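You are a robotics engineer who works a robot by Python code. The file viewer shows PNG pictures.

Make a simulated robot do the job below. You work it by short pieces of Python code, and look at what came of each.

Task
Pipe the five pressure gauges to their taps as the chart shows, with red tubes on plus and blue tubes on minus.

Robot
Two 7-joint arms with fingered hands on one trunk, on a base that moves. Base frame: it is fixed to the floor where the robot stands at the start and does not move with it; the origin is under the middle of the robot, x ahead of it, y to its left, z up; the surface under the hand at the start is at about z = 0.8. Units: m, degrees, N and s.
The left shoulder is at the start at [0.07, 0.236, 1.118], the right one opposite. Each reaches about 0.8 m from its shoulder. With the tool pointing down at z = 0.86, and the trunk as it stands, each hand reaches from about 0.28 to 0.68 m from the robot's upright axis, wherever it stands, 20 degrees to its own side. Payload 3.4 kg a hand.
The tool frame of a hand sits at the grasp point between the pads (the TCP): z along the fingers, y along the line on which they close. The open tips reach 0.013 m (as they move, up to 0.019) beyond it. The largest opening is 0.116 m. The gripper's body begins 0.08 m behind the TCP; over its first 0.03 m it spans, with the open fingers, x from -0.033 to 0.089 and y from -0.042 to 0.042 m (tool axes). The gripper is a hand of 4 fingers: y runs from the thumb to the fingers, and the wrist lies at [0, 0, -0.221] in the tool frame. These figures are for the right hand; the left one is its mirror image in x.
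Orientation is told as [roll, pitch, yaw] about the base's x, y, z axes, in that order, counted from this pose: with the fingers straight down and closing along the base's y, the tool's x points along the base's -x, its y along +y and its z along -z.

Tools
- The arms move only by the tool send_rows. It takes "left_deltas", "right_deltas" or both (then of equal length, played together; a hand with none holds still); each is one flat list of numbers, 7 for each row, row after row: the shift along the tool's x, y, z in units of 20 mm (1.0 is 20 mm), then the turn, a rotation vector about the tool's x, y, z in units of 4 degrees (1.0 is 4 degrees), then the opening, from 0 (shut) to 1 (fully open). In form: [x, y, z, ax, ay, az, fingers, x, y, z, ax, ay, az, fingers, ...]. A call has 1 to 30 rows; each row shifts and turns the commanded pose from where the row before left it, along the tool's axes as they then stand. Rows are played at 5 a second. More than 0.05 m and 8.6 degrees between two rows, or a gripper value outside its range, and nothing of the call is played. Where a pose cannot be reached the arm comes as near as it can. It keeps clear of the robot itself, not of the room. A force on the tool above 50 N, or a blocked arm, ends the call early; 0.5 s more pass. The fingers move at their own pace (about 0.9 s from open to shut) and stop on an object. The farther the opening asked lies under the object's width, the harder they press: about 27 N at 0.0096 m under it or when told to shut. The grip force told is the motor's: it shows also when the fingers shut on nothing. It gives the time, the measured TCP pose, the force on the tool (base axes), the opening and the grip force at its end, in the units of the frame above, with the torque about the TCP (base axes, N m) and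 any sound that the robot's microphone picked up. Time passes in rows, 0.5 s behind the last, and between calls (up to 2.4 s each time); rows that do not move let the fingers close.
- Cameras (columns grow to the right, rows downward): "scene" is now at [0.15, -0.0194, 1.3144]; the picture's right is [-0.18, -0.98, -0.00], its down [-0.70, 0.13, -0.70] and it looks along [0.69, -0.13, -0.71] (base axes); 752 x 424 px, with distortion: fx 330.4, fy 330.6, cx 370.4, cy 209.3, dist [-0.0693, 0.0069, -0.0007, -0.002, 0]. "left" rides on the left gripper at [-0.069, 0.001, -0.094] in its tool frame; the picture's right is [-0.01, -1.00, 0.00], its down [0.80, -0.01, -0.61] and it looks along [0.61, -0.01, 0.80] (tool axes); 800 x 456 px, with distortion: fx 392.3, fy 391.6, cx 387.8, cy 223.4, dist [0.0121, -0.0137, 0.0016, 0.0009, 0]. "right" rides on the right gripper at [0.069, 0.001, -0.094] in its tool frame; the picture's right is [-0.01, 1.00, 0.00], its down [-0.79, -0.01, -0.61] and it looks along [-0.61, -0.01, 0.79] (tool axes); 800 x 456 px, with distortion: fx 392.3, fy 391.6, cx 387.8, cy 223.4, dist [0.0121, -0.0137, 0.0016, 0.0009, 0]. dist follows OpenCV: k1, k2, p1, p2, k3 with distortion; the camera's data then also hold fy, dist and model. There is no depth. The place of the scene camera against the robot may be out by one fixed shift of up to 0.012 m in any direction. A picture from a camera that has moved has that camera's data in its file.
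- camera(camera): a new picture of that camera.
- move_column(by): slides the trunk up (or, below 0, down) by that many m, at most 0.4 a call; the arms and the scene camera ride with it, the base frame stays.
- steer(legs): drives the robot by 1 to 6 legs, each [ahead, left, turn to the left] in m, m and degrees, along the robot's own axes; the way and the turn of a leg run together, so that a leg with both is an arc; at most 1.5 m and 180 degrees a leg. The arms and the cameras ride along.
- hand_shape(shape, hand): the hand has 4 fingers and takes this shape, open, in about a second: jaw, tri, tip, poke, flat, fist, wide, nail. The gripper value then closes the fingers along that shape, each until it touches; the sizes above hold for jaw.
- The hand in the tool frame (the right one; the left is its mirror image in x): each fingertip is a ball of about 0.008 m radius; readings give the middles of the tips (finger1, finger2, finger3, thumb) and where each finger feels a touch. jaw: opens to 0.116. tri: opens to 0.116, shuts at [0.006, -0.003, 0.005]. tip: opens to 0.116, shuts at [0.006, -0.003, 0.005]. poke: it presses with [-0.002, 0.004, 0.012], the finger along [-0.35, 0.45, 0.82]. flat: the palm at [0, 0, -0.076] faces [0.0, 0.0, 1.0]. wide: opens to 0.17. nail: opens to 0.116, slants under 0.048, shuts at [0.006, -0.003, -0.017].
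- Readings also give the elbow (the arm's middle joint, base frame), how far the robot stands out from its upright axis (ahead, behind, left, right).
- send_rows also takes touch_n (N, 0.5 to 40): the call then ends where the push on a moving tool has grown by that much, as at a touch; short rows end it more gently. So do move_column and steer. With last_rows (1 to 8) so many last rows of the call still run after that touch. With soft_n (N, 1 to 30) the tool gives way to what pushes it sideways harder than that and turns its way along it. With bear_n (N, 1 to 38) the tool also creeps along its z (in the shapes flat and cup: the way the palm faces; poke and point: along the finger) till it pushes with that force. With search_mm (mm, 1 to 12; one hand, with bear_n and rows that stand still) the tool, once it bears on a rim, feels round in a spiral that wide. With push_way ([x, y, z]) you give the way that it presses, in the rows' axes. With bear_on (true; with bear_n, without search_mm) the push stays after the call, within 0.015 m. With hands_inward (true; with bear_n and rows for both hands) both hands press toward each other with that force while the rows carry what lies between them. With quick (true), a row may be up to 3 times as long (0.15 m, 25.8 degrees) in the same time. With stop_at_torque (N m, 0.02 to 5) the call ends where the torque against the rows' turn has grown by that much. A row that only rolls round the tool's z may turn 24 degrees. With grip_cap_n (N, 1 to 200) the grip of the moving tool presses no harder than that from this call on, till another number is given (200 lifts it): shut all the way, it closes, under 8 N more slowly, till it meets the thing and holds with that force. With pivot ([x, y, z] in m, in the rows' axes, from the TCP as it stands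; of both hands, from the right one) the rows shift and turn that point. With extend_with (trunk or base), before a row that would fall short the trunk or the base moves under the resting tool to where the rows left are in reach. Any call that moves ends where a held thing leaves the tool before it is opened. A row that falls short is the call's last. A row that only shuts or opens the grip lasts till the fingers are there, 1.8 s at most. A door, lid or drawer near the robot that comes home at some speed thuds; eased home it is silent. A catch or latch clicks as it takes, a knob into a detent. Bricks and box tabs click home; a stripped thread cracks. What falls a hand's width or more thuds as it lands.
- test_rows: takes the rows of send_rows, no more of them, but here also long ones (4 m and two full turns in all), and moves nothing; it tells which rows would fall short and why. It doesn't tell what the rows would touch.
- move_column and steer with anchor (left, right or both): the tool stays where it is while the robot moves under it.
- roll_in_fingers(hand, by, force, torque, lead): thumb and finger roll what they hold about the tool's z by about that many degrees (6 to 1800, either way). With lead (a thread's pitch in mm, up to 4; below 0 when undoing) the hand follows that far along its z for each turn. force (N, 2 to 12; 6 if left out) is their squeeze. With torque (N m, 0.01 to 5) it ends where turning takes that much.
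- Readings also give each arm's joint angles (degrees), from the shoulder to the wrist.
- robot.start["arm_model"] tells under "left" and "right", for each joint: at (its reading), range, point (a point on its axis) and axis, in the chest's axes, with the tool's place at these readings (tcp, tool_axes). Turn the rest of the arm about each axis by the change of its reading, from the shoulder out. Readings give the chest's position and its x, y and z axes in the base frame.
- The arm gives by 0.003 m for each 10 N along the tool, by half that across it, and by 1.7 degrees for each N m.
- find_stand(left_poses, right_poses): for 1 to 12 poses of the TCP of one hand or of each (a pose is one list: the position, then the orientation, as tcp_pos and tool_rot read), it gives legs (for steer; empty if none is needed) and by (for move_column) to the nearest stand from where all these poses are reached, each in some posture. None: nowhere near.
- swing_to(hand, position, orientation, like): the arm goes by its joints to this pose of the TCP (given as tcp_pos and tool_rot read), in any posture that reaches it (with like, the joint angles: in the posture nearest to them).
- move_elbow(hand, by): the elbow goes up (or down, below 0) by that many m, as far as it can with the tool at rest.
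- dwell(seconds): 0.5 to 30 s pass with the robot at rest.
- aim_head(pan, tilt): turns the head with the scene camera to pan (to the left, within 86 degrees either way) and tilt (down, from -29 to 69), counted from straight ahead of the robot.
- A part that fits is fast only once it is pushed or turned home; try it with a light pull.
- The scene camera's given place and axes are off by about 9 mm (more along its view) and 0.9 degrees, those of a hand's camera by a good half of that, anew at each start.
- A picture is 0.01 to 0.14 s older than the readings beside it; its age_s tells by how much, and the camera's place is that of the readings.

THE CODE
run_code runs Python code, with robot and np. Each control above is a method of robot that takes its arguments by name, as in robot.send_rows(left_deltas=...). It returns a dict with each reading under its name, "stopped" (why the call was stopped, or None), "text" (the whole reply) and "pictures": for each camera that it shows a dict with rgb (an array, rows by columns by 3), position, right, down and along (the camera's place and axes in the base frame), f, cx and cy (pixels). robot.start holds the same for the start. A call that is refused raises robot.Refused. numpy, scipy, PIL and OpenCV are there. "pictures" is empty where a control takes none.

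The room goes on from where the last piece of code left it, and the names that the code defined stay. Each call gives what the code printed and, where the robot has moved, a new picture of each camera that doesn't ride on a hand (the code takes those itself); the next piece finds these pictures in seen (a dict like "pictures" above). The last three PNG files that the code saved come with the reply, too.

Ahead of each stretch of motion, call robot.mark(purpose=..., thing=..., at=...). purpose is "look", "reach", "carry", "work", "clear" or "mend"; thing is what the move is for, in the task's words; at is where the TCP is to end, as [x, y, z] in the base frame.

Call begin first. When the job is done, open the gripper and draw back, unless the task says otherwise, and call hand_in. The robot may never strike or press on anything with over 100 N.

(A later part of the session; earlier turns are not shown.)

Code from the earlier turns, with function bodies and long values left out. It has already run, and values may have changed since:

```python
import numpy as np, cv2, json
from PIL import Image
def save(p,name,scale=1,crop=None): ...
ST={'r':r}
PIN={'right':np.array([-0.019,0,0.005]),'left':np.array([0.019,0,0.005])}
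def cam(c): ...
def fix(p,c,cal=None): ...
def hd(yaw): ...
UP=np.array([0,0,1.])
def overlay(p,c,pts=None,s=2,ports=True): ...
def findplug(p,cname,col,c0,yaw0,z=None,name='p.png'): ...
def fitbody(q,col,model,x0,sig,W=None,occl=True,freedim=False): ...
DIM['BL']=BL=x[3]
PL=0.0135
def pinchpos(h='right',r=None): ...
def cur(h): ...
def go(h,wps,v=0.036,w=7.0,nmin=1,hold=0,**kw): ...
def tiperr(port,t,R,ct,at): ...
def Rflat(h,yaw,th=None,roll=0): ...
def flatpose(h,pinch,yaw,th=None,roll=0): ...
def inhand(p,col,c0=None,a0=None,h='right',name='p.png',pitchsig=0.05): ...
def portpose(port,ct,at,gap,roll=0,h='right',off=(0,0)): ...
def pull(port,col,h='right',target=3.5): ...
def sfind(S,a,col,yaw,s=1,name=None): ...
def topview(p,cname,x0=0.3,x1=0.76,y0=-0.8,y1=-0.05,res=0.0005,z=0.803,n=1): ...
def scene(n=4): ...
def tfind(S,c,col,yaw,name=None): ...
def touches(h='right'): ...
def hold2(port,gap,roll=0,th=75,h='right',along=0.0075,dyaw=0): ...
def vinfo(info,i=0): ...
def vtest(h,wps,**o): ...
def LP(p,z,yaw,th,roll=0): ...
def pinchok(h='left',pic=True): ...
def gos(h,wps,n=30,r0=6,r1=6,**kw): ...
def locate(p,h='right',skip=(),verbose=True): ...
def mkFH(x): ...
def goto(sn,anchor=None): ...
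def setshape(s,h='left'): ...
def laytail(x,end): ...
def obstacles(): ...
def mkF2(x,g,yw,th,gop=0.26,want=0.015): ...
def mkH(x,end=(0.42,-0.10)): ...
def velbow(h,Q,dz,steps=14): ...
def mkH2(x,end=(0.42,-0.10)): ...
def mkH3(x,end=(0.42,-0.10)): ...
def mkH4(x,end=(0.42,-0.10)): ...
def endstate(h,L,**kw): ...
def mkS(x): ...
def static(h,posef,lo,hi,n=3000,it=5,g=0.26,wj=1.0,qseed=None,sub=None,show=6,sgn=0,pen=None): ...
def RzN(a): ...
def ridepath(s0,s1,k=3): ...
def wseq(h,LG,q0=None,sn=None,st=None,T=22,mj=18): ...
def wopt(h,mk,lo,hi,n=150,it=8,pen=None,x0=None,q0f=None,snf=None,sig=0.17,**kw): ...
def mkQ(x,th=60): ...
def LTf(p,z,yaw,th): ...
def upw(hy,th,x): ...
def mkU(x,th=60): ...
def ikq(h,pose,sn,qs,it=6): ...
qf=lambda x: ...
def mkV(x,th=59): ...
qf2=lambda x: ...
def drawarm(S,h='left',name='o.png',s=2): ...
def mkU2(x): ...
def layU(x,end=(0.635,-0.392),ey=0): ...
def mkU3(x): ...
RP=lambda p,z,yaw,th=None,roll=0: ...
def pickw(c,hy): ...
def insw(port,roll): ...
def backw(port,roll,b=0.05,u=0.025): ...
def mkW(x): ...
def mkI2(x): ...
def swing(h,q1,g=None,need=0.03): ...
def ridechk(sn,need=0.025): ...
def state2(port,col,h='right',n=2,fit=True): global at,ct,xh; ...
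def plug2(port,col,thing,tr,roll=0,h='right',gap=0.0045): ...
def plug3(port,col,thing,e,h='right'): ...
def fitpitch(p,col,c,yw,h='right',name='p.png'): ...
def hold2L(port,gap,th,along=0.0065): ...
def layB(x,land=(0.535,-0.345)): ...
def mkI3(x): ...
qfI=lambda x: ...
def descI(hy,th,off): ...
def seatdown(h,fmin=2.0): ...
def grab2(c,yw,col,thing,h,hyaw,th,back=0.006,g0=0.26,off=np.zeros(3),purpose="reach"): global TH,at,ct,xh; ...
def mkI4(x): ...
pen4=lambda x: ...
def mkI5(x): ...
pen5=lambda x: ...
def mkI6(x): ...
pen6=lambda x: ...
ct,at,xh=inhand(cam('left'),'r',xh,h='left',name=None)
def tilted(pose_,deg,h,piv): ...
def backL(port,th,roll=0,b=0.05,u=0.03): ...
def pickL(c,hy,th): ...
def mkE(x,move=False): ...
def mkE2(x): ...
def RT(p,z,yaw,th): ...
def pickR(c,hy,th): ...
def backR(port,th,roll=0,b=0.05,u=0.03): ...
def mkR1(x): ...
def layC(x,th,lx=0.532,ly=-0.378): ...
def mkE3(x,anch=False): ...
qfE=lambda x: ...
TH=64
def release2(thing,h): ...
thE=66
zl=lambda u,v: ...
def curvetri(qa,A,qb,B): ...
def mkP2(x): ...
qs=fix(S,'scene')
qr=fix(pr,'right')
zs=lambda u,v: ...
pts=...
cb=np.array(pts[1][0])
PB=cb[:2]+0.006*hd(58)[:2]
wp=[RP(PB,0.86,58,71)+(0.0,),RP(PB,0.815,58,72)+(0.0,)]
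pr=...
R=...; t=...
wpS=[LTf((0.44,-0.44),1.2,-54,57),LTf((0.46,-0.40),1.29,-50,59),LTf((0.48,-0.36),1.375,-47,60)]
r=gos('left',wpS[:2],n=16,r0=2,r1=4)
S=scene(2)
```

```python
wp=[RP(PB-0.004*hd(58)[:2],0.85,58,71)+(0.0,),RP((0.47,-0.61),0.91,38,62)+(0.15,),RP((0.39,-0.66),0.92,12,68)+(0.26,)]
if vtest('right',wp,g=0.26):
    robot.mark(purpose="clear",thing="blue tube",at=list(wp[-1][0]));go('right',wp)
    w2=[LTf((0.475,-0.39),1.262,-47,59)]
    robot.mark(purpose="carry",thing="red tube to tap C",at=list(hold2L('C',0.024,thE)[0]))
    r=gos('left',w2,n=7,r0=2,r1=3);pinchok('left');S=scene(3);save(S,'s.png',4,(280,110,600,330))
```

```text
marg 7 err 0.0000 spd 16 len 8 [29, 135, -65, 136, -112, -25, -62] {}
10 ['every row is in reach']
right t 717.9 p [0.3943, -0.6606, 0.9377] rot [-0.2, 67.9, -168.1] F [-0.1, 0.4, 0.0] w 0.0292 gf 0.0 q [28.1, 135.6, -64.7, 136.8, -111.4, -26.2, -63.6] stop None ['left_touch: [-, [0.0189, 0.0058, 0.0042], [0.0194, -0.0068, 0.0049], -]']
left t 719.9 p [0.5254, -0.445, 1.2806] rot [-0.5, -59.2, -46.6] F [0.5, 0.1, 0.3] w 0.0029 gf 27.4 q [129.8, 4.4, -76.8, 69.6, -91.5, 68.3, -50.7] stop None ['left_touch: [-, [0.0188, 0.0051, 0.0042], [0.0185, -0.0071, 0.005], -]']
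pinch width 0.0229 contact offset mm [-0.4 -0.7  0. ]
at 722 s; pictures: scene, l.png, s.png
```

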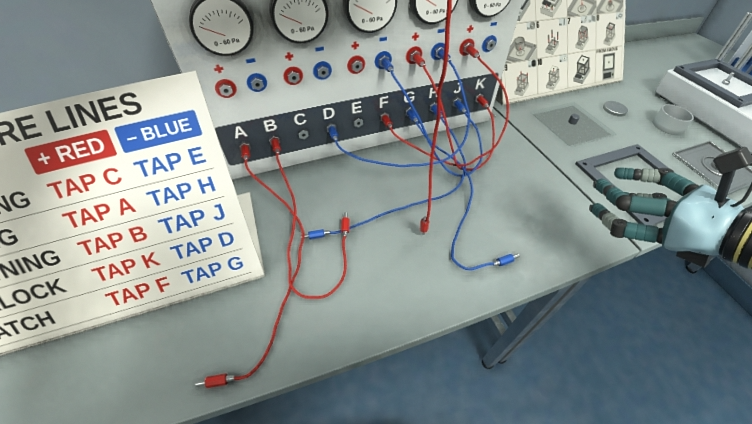

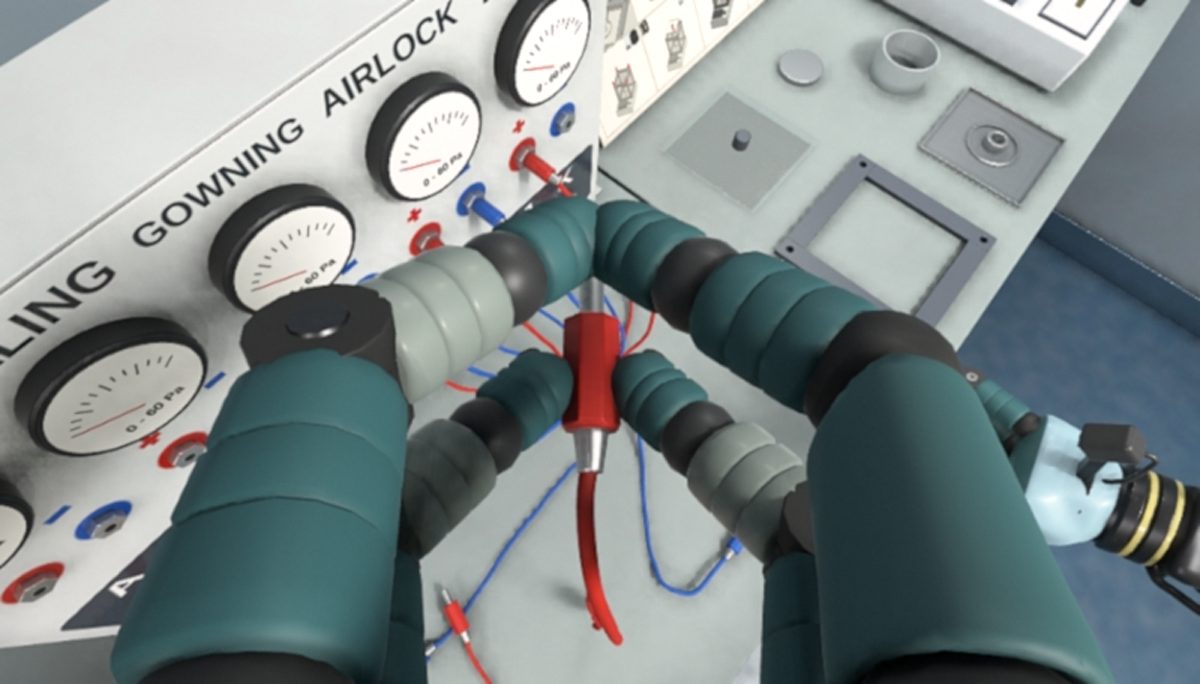

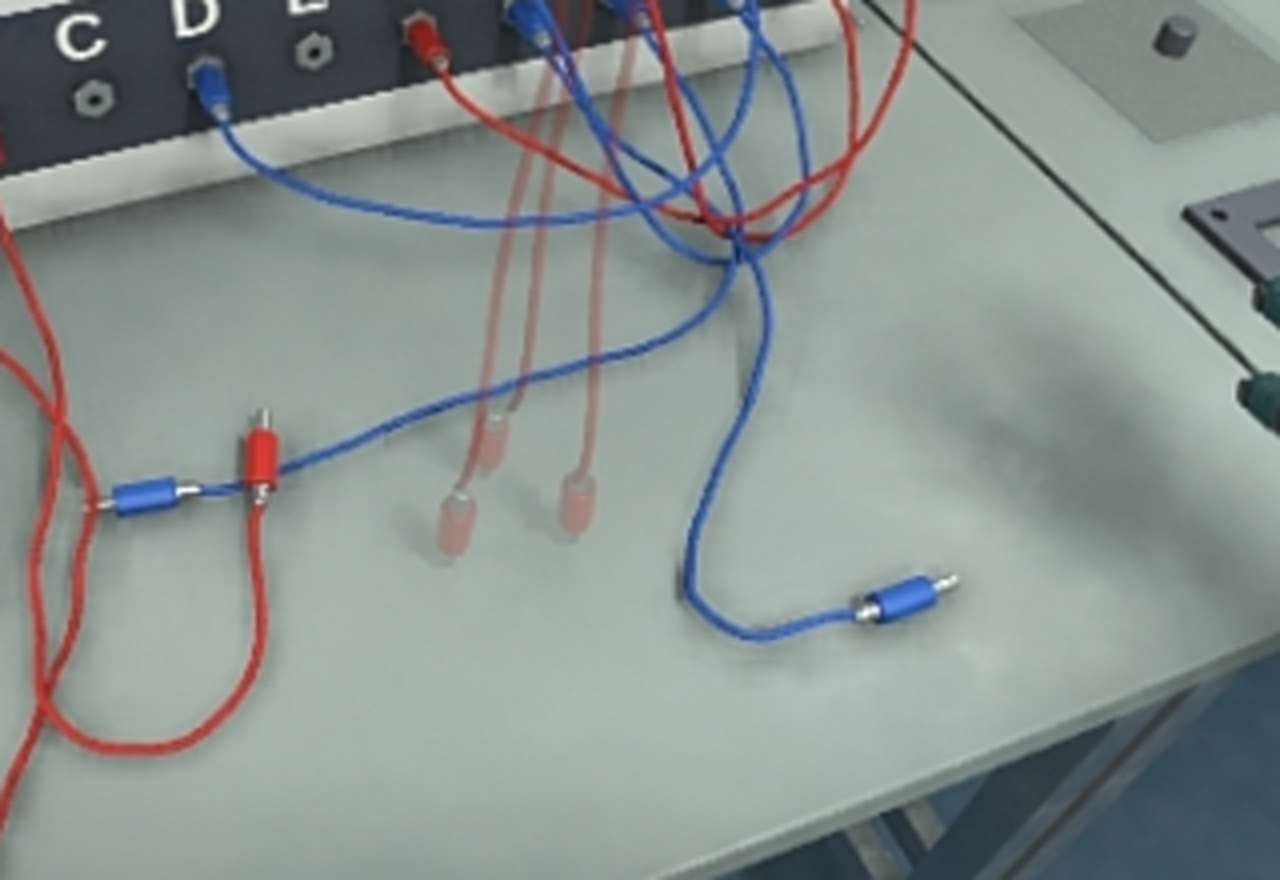

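```python
w2=[LTf((0.512,-0.372),1.26,-42,59),LTf((0.512,-0.37),1.238,-41,59)]
r=gos('left',w2,n=12,r0=4,r1=3);S=scene(3);save(S,'s.png',4,(280,110,600,330));p=cam('left');save(p,'l.png',1.5)
```

```text
left t 727.8 p [0.5693, -0.4206, 1.2584] rot [-0.6, -59.0, -40.8] F [-0.8, -0.3, 0.3] w 0.0029 gf 27.0 q [127.5, 7.8, -80.4, 71.9, -95.3, 67.5, -47.6] stop None ['left_touch: [-, [0.018, 0.0062, 0.0043], [0.0193, -0.0074, 0.0046], -]']
at 728 s; pictures: scene, s.png, l.png
```

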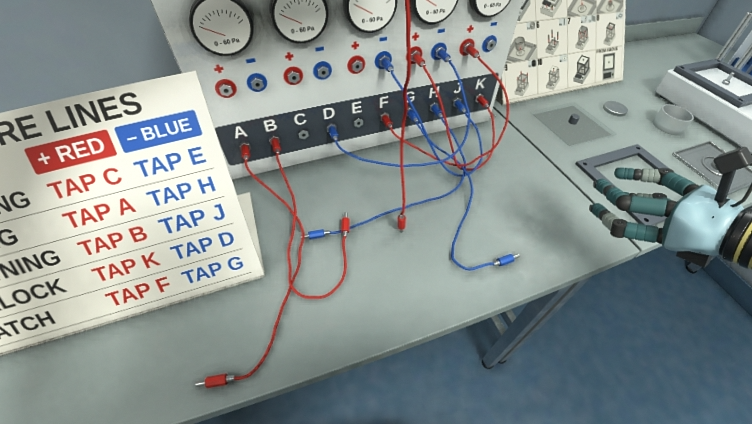

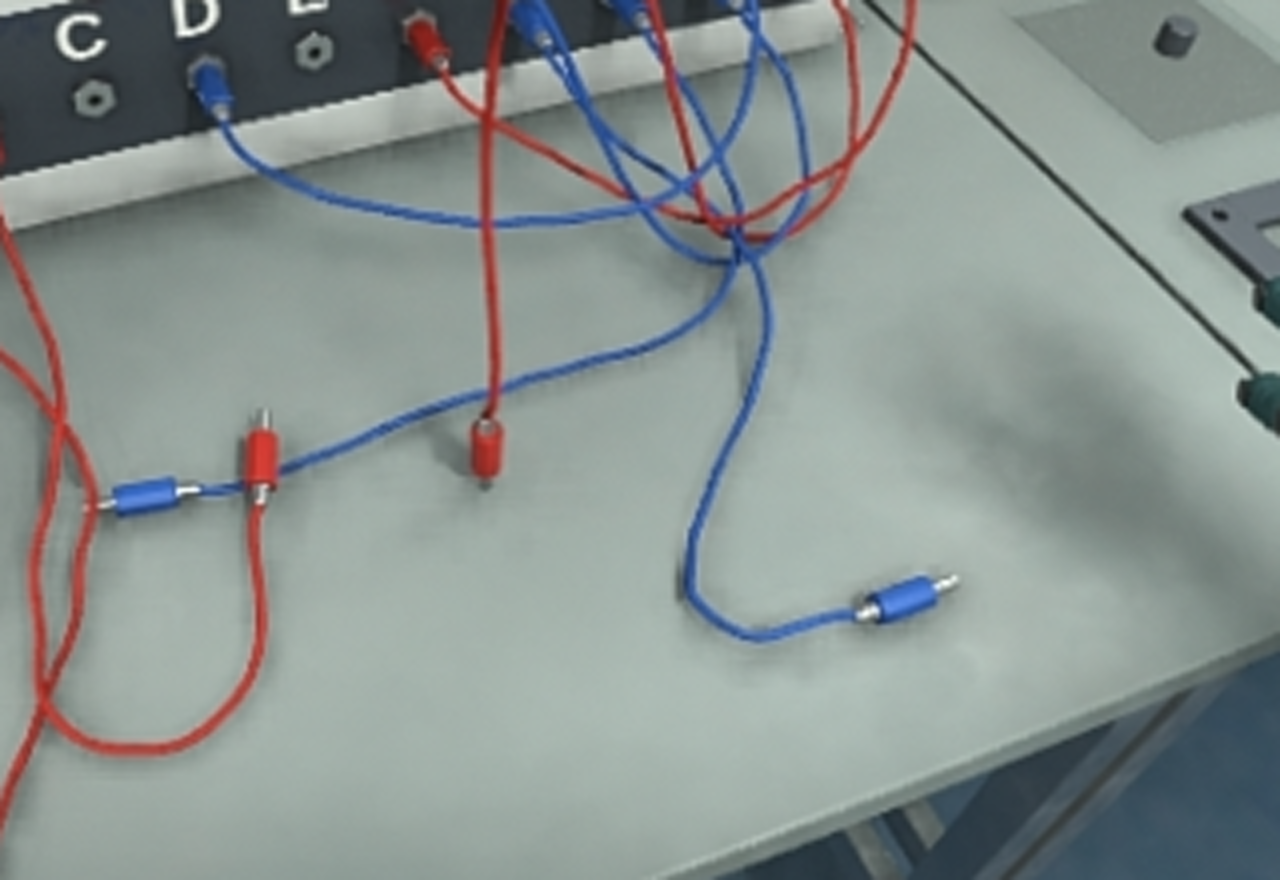

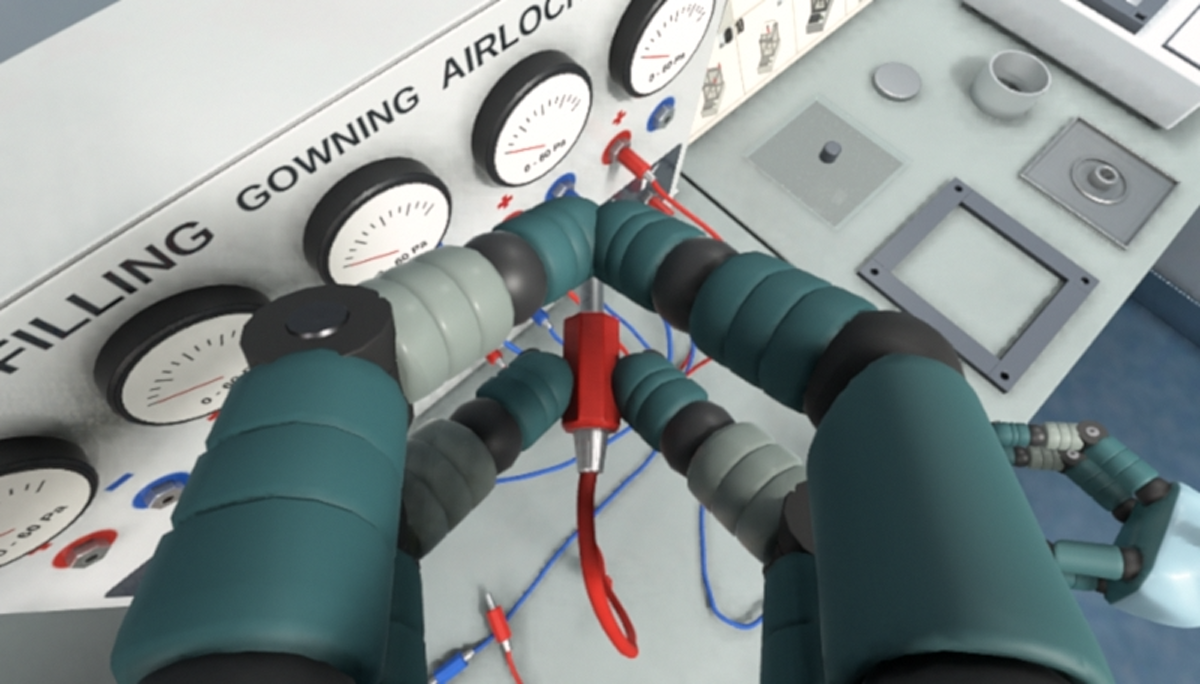

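```python
wp=[LTf((0.533,-0.355),1.246,-38,59),LTf((0.495,-0.357),1.228,-36,59),LTf((0.46,-0.362),1.18,-34,58),LTf((0.435,-0.34),1.11,-30,54),LTf((0.47,-0.305),1.01,-24,55)]
sc,info=wseq('left',[[('rows',wp,{'g':.08}),('rows',layC([-42,60,-34,58,-29,54,-26,54],thE)[-3:],{'g':.08})]]);vinfo(info)
if vtest('left',wp,g=0.08):
    r=gos('left',wp,n=22,r0=4,r1=3);pinchok('left');S=scene(2);save(S,'s.png',2)
```

```text
marg 28 err 0.0000 spd 12 len 9 [120, 21, -100, 115, -120, 71, 0] {}
  marg 17 err 0.0000 spd 9 len 6 [101, 8, -119, 82, -145, 71, 20] {'panel': 0.002}
  marg 28 err 0.0000 spd 12 len 8 [120, 21, -100, 115, -120, 71, 0] {}
10 ['every row is in reach']
left t 732.9 p [0.5397, -0.3369, 1.0265] rot [-0.9, -55.0, -23.4] F [-0.2, 0.1, -0.4] w 0.0029 gf 26.9 q [120.7, 22.0, -100.4, 117.1, -120.2, 71.5, 1.0] stop None ['left_touch: [-, [0.0187, 0.0058, 0.0037], [0.0187, -0.0064, 0.0052], -]']
pinch width 0.0229 contact offset mm [-0.3 -0.1 -0.1]
at 733 s; pictures: scene, l.png, s.png
```

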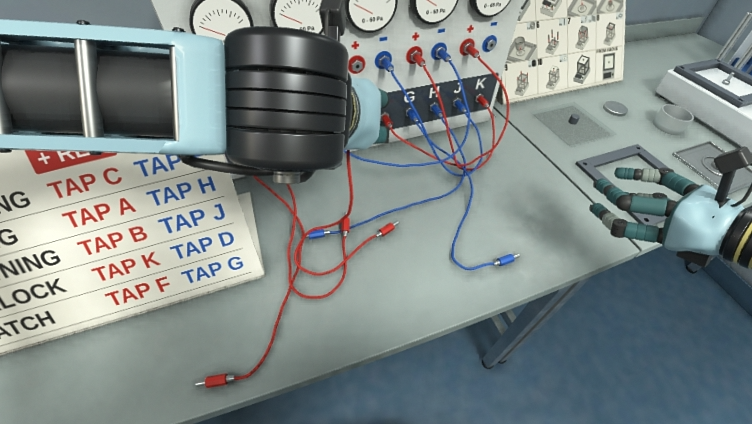

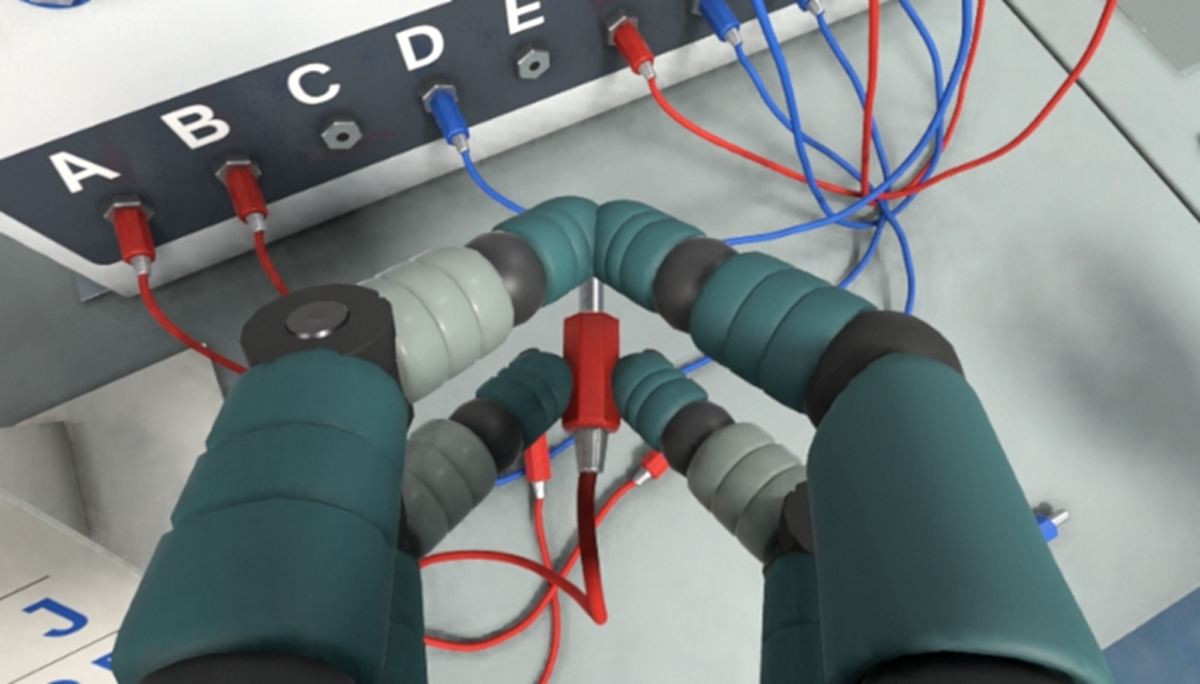

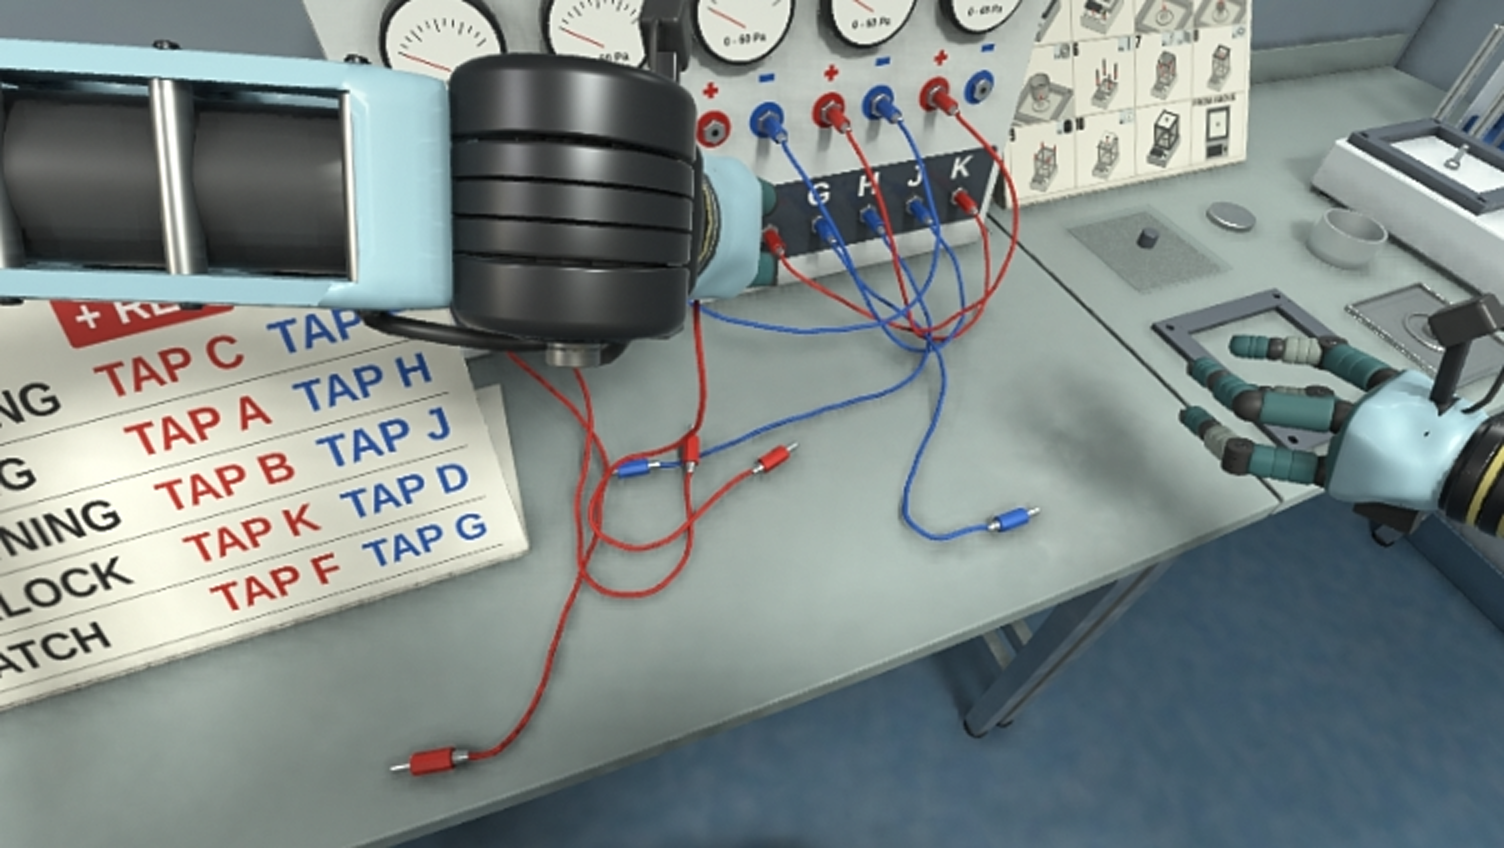

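```python
print(TH);ct,at,xh=inhand(cam('left'),'r',xh,h='left',name=None)
tg=tilted(portpose('C',ct,at,0.026,0,'left'),2,'left',ct+at*(BL+PL))
wp=[LP((0.615,-0.295),0.915,-5,63),tg]
if vtest('left',wp+[tilted(portpose('C',ct,at,-0.0133,0,'left'),3.5,'left',ct+at*BL)],g=0.08,need=-0.003):
    r=gos('left',wp,n=12,r0=2,r1=4);p,tr,e=state2('C','r','left');Image.fromarray(overlay(p,'left',s=1.5)).save('l.png')
```

```text
66
in hand: along,lat,yaw,pitch,up [ 0.0039 -0.0002  0.0481  0.3254 -0.0007] fill 0.96
  marg 20 err 0.0000 spd 8 len 6 [100, 7, -121, 82, -149, 72, 23] {'panel': 0.001}
8 ['every row is in reach']
left t 736.2 p [0.6772, -0.2882, 0.8911] rot [-1.2, -67.4, 3.1] F [0.5, -0.2, 0.3] w 0.0029 gf 26.5 q [102.2, 9.0, -119.8, 92.4, -148.2, 78.4, 26.0] stop None ['left_touch: [-, [0.0189, 0.0066, 0.0041], [0.0193, -0.0076, 0.0049], -]']
in hand: along,lat,yaw,pitch,up [ 0.0043  0.0001 -0.2359  0.3421 -0.0007] fill 0.96
locate ['C', 'E', 'letA0.98'] shift mm [-2.8 -0.1  0.7] rot [ 0.16 -0.    0.01] res px 0.7
gap,lat,up [30.3 -0.9 -0.9] ang [-0.5  1.7] F [0.5, -0.2, 0.3]
at 736 s; pictures: scene, p.png, l.png
```

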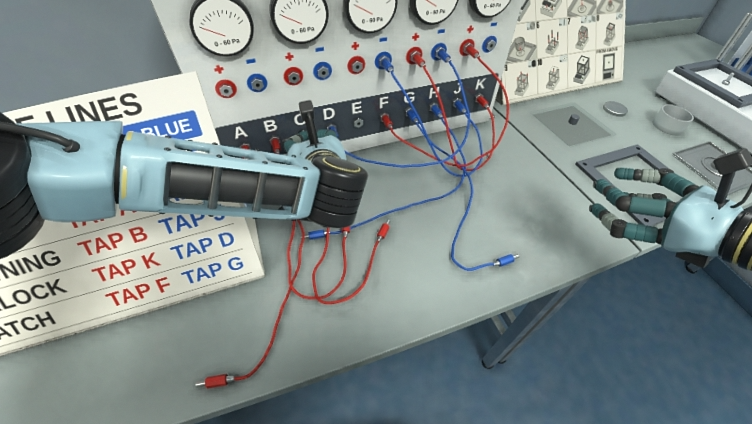

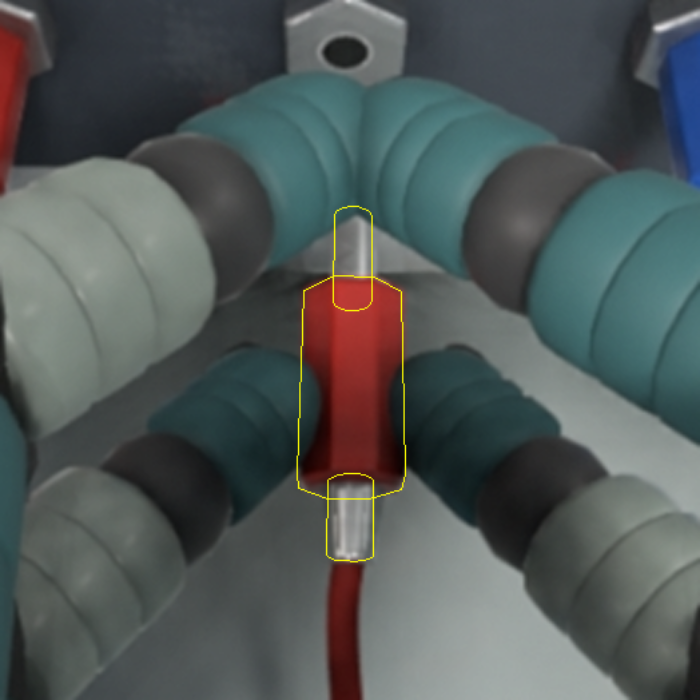

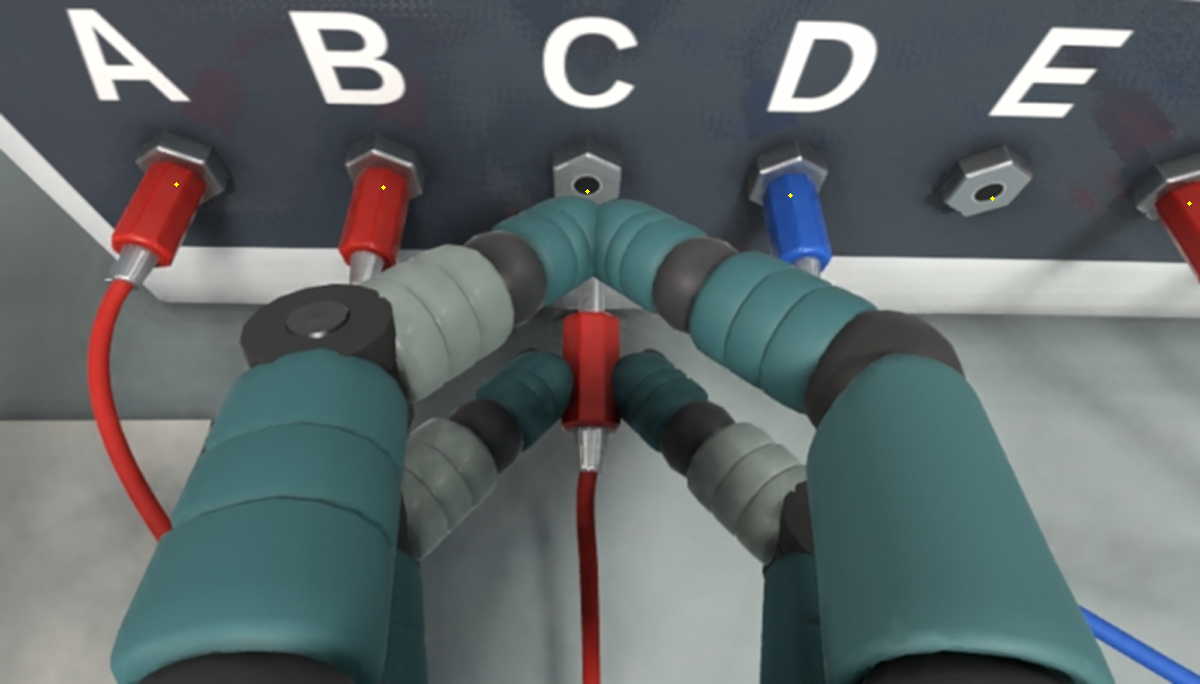

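```python
ps=[cam('left') for i in range(4)];p=dict(ps[-1]);p['rgb']=np.mean([q['rgb'] for q in ps],0).round().astype(np.uint8)
_=inhand(p,'r',[xh[0],xh[1],xh[2],2,-0.0007],h='left',pitchsig=10);save(p,'l.png',7,(350,175,440,330))
```

```text
in hand: along,lat,yaw,pitch,up [ 0.0043  0.0001  0.1011 15.3595 -0.0007] fill 0.96
at 736 s; pictures: p.png, l.png
```

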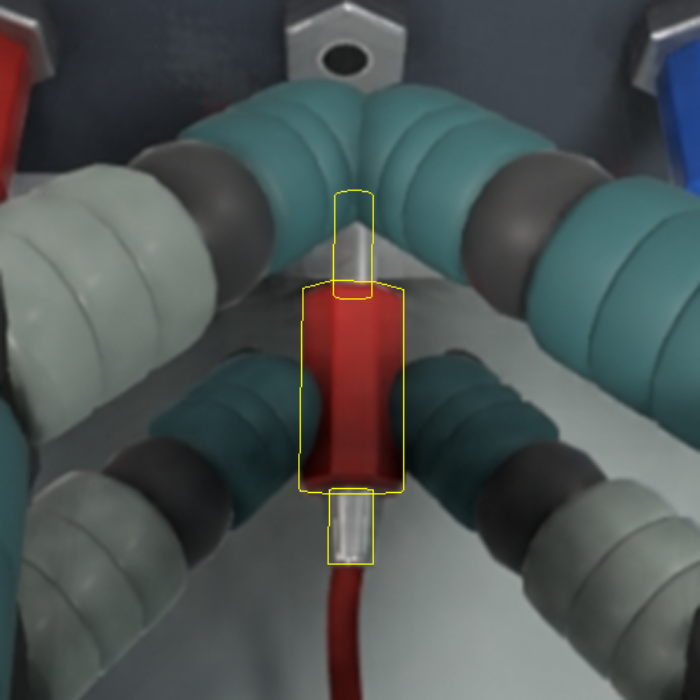

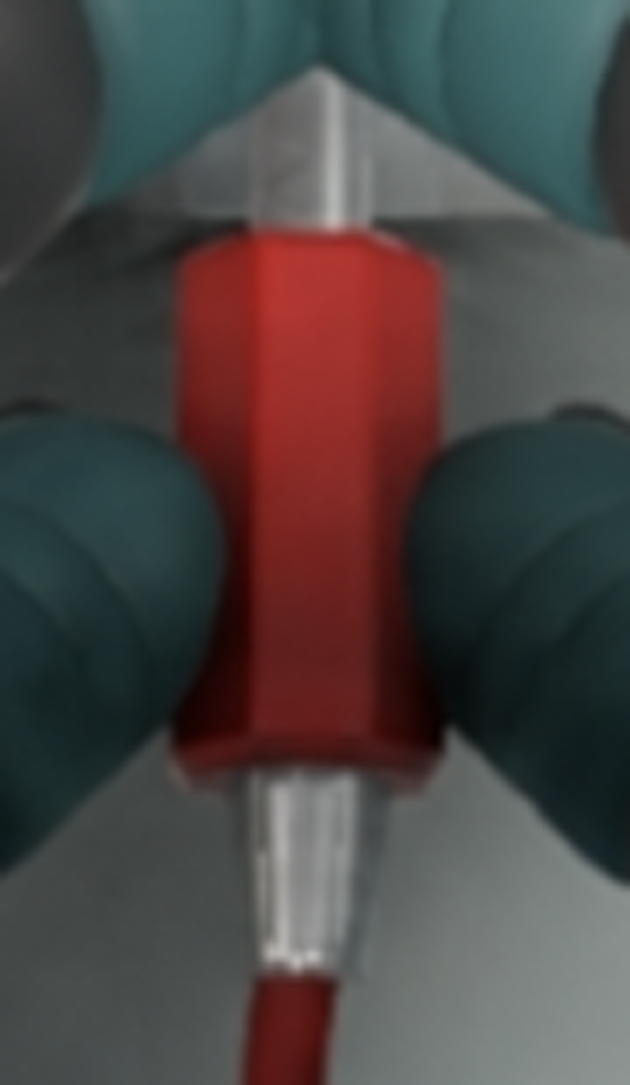

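```python
import inspect
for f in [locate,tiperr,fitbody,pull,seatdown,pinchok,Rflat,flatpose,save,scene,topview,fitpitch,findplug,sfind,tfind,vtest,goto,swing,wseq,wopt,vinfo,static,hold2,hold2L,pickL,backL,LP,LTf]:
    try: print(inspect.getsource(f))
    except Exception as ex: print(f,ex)
p,tr,e=state2('C','r','left',fit=False)
save(p,'l.png',1.5)
S=scene(3);save(S,'s.png',2)
print(BL,PL,PIN,TH)
```

```text
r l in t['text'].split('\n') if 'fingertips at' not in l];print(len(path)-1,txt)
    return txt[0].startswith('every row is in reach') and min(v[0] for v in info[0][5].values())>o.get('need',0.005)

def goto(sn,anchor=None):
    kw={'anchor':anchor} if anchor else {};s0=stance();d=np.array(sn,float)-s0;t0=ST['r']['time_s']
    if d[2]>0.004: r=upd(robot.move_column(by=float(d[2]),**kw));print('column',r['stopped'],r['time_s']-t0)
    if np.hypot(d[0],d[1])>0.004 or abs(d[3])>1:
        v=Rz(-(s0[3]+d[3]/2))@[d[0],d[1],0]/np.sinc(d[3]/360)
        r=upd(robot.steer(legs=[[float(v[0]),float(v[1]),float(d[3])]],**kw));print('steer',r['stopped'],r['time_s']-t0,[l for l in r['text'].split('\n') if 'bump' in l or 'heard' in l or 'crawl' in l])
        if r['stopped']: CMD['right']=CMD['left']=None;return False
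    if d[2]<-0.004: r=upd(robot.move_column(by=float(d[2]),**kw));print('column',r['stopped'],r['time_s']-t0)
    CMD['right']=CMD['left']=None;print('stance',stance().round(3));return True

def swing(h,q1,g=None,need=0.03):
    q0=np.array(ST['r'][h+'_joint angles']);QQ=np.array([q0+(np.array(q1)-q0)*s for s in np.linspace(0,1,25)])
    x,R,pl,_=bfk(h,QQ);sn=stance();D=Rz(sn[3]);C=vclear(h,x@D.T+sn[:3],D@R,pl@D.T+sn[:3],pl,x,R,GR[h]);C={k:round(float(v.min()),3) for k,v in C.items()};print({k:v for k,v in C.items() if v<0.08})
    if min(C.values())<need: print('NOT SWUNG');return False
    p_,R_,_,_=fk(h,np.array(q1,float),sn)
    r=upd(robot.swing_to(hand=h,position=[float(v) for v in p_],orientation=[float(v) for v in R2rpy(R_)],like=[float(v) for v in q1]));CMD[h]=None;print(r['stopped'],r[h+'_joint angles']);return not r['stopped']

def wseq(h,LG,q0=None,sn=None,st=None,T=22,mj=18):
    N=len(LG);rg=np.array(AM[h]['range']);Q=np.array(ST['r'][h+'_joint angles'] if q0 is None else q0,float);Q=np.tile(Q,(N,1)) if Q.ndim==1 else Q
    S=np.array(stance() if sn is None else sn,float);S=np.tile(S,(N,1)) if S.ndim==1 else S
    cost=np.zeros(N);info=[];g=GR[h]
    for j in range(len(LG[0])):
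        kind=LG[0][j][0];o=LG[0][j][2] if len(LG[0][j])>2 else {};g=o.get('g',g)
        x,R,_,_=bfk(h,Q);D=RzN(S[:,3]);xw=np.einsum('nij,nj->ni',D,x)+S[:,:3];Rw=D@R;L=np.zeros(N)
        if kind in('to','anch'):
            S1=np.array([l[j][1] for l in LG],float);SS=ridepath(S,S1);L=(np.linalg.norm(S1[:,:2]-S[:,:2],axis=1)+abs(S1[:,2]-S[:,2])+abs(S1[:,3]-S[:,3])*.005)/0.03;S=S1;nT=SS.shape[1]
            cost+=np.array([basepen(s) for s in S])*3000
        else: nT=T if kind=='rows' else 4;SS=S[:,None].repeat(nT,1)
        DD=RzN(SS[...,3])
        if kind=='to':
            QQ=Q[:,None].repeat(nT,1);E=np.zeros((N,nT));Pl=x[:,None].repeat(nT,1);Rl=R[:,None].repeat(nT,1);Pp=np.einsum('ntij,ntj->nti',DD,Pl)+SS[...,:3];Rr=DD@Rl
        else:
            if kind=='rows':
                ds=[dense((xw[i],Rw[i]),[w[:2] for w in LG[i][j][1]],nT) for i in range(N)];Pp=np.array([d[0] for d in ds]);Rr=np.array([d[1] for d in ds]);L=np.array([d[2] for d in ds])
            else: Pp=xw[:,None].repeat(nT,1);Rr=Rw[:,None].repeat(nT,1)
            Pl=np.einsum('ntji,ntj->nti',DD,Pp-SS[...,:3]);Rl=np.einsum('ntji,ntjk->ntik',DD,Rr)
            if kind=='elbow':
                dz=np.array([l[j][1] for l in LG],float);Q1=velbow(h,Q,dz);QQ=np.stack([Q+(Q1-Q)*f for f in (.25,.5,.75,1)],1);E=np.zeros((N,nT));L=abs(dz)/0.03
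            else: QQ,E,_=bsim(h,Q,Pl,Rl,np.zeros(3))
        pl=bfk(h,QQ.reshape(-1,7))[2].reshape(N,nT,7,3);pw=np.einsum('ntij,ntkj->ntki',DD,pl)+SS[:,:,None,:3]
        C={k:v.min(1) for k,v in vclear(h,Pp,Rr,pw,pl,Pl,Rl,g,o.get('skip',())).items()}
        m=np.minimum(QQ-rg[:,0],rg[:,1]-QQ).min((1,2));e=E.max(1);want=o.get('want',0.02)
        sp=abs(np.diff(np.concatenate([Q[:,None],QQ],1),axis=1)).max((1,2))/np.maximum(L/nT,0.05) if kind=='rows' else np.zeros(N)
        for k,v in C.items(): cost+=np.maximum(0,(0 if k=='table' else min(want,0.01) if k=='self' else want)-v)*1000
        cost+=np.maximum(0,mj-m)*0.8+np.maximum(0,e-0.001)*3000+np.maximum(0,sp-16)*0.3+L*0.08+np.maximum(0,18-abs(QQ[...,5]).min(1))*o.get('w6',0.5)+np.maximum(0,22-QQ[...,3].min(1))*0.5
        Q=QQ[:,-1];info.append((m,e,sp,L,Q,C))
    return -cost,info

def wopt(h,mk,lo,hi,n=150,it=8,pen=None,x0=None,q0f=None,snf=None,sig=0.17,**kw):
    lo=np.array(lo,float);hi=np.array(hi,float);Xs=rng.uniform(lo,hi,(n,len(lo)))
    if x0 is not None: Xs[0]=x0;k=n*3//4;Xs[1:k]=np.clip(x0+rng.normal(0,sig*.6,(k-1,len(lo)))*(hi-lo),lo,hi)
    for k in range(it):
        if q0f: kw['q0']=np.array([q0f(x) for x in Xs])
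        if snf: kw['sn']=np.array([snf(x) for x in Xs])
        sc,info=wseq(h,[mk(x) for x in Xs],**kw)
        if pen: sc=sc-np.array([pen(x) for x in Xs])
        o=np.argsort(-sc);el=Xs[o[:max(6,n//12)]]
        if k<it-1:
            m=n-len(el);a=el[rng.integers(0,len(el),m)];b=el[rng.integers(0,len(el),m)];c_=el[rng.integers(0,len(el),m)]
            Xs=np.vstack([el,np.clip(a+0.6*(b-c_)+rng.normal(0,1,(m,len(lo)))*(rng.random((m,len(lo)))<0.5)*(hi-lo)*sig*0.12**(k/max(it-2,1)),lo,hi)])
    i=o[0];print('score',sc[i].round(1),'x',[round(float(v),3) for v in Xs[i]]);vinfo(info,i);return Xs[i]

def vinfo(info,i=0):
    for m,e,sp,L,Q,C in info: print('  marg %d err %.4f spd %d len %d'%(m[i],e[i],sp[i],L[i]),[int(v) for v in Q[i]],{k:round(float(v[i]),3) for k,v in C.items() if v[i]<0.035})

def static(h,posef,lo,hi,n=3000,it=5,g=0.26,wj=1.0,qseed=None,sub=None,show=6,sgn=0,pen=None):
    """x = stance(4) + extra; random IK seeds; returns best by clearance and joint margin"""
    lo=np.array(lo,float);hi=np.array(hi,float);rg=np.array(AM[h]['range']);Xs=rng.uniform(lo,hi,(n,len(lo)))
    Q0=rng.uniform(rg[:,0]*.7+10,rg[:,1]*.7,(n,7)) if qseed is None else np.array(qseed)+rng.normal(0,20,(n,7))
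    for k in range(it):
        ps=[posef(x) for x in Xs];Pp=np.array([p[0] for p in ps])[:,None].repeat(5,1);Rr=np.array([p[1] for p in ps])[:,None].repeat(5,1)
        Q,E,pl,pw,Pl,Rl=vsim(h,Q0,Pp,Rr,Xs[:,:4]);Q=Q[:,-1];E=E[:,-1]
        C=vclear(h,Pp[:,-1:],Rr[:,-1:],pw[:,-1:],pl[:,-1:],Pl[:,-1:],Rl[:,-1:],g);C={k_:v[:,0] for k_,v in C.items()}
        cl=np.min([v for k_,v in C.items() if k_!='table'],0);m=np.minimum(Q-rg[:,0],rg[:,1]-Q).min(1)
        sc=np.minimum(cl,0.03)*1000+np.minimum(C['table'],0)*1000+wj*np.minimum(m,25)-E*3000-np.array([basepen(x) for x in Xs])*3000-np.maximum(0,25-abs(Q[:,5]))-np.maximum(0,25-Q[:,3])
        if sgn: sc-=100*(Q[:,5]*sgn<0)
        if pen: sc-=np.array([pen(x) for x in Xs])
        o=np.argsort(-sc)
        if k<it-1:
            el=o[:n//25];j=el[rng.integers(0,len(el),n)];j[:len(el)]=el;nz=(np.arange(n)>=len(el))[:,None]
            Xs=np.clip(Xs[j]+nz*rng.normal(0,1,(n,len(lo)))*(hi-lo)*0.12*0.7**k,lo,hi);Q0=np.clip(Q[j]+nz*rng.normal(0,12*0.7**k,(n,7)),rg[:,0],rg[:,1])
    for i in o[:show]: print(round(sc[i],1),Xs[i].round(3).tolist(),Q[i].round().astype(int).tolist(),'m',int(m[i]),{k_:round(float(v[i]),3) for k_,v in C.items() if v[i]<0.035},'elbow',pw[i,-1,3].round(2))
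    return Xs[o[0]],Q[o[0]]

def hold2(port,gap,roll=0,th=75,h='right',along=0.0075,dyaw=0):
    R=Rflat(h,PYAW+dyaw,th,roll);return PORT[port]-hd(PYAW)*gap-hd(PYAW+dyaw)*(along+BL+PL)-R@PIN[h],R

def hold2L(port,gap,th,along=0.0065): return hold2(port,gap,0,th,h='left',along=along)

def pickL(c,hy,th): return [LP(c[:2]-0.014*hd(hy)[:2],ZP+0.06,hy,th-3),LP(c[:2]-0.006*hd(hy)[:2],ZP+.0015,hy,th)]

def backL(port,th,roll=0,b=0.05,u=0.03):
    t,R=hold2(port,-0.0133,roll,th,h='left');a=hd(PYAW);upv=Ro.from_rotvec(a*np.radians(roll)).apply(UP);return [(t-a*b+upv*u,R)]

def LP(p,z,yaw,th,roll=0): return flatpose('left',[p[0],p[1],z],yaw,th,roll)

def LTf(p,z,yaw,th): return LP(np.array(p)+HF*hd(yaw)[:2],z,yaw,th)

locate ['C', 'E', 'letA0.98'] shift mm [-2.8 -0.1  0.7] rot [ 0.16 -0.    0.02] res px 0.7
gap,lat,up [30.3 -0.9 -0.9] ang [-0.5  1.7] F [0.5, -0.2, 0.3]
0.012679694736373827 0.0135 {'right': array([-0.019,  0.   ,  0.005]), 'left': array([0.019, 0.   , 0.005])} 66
at 736 s; pictures: l.png, s.png
```

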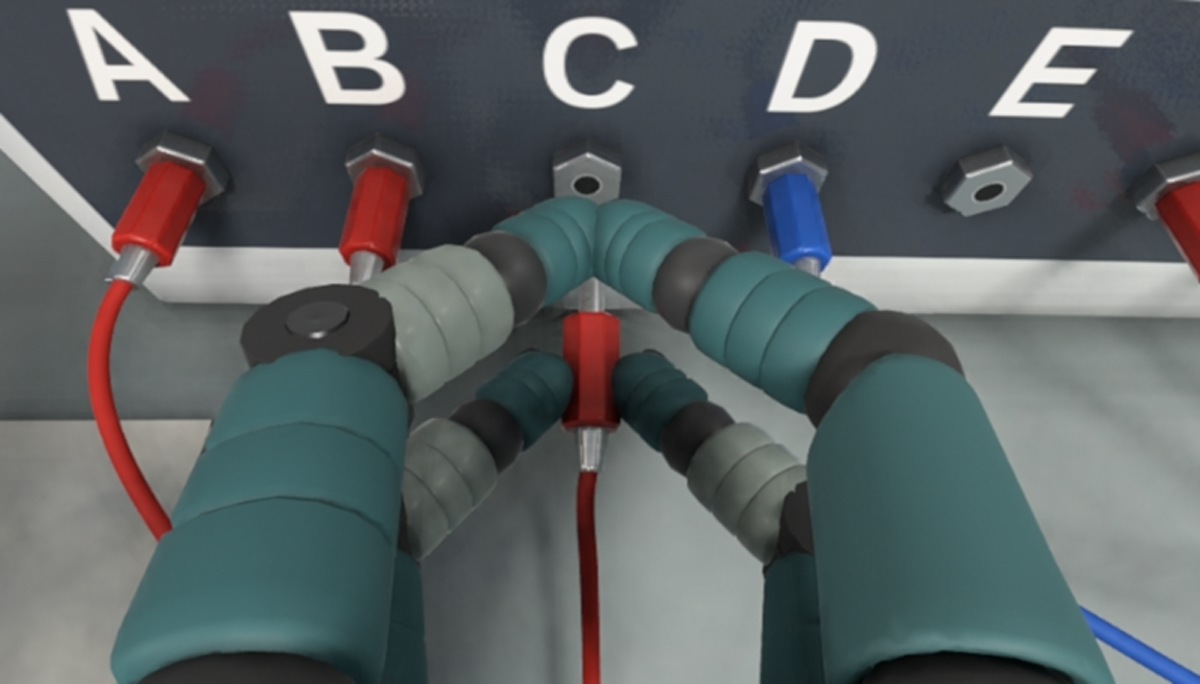

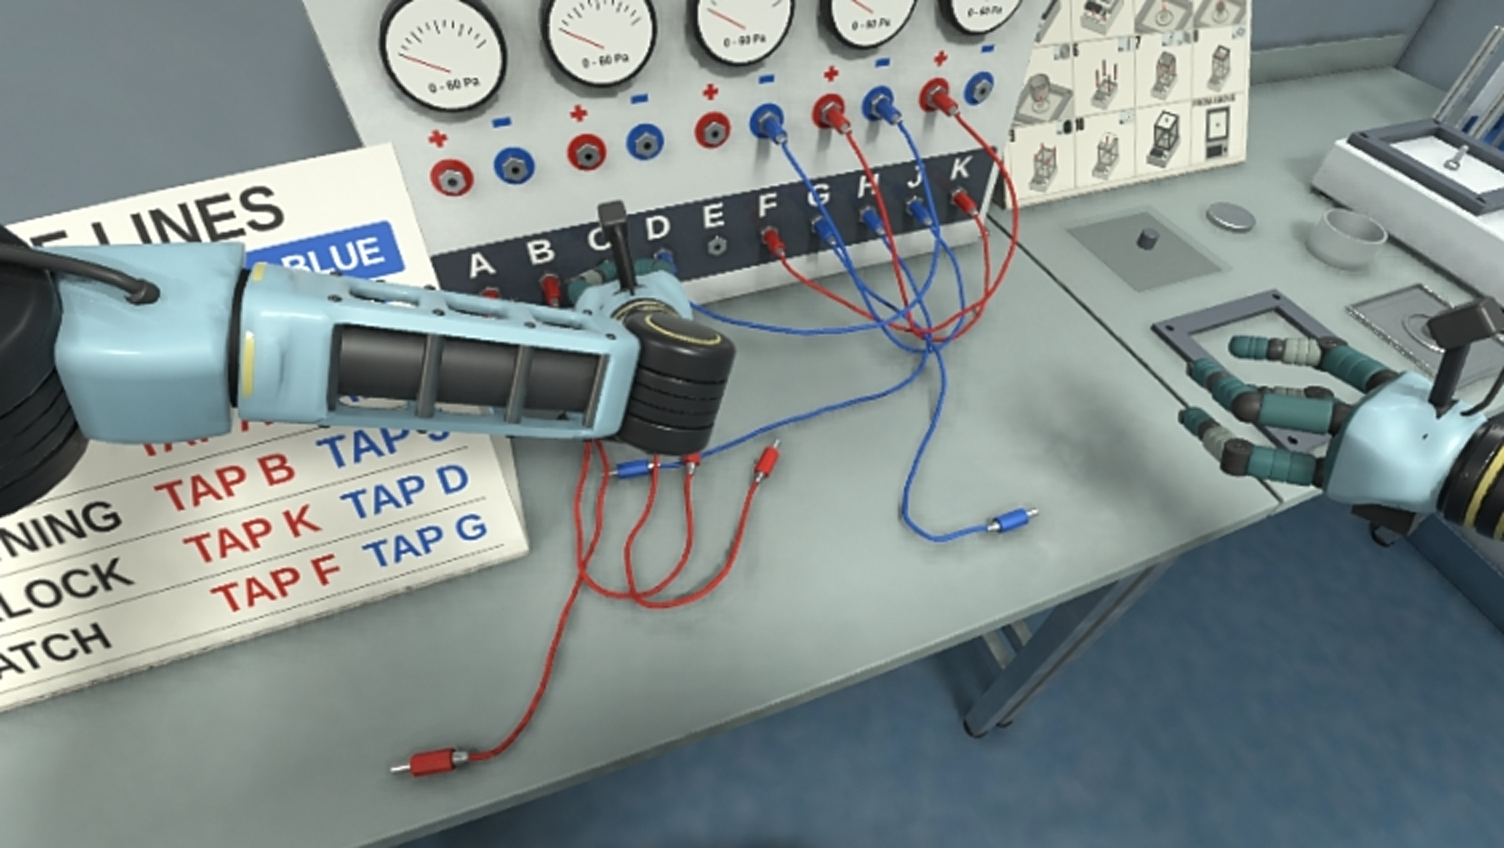

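```python
pr=cam('right');save(pr,'r.png',1.5)
```

```text
at 736 s; pictures: r.png
```

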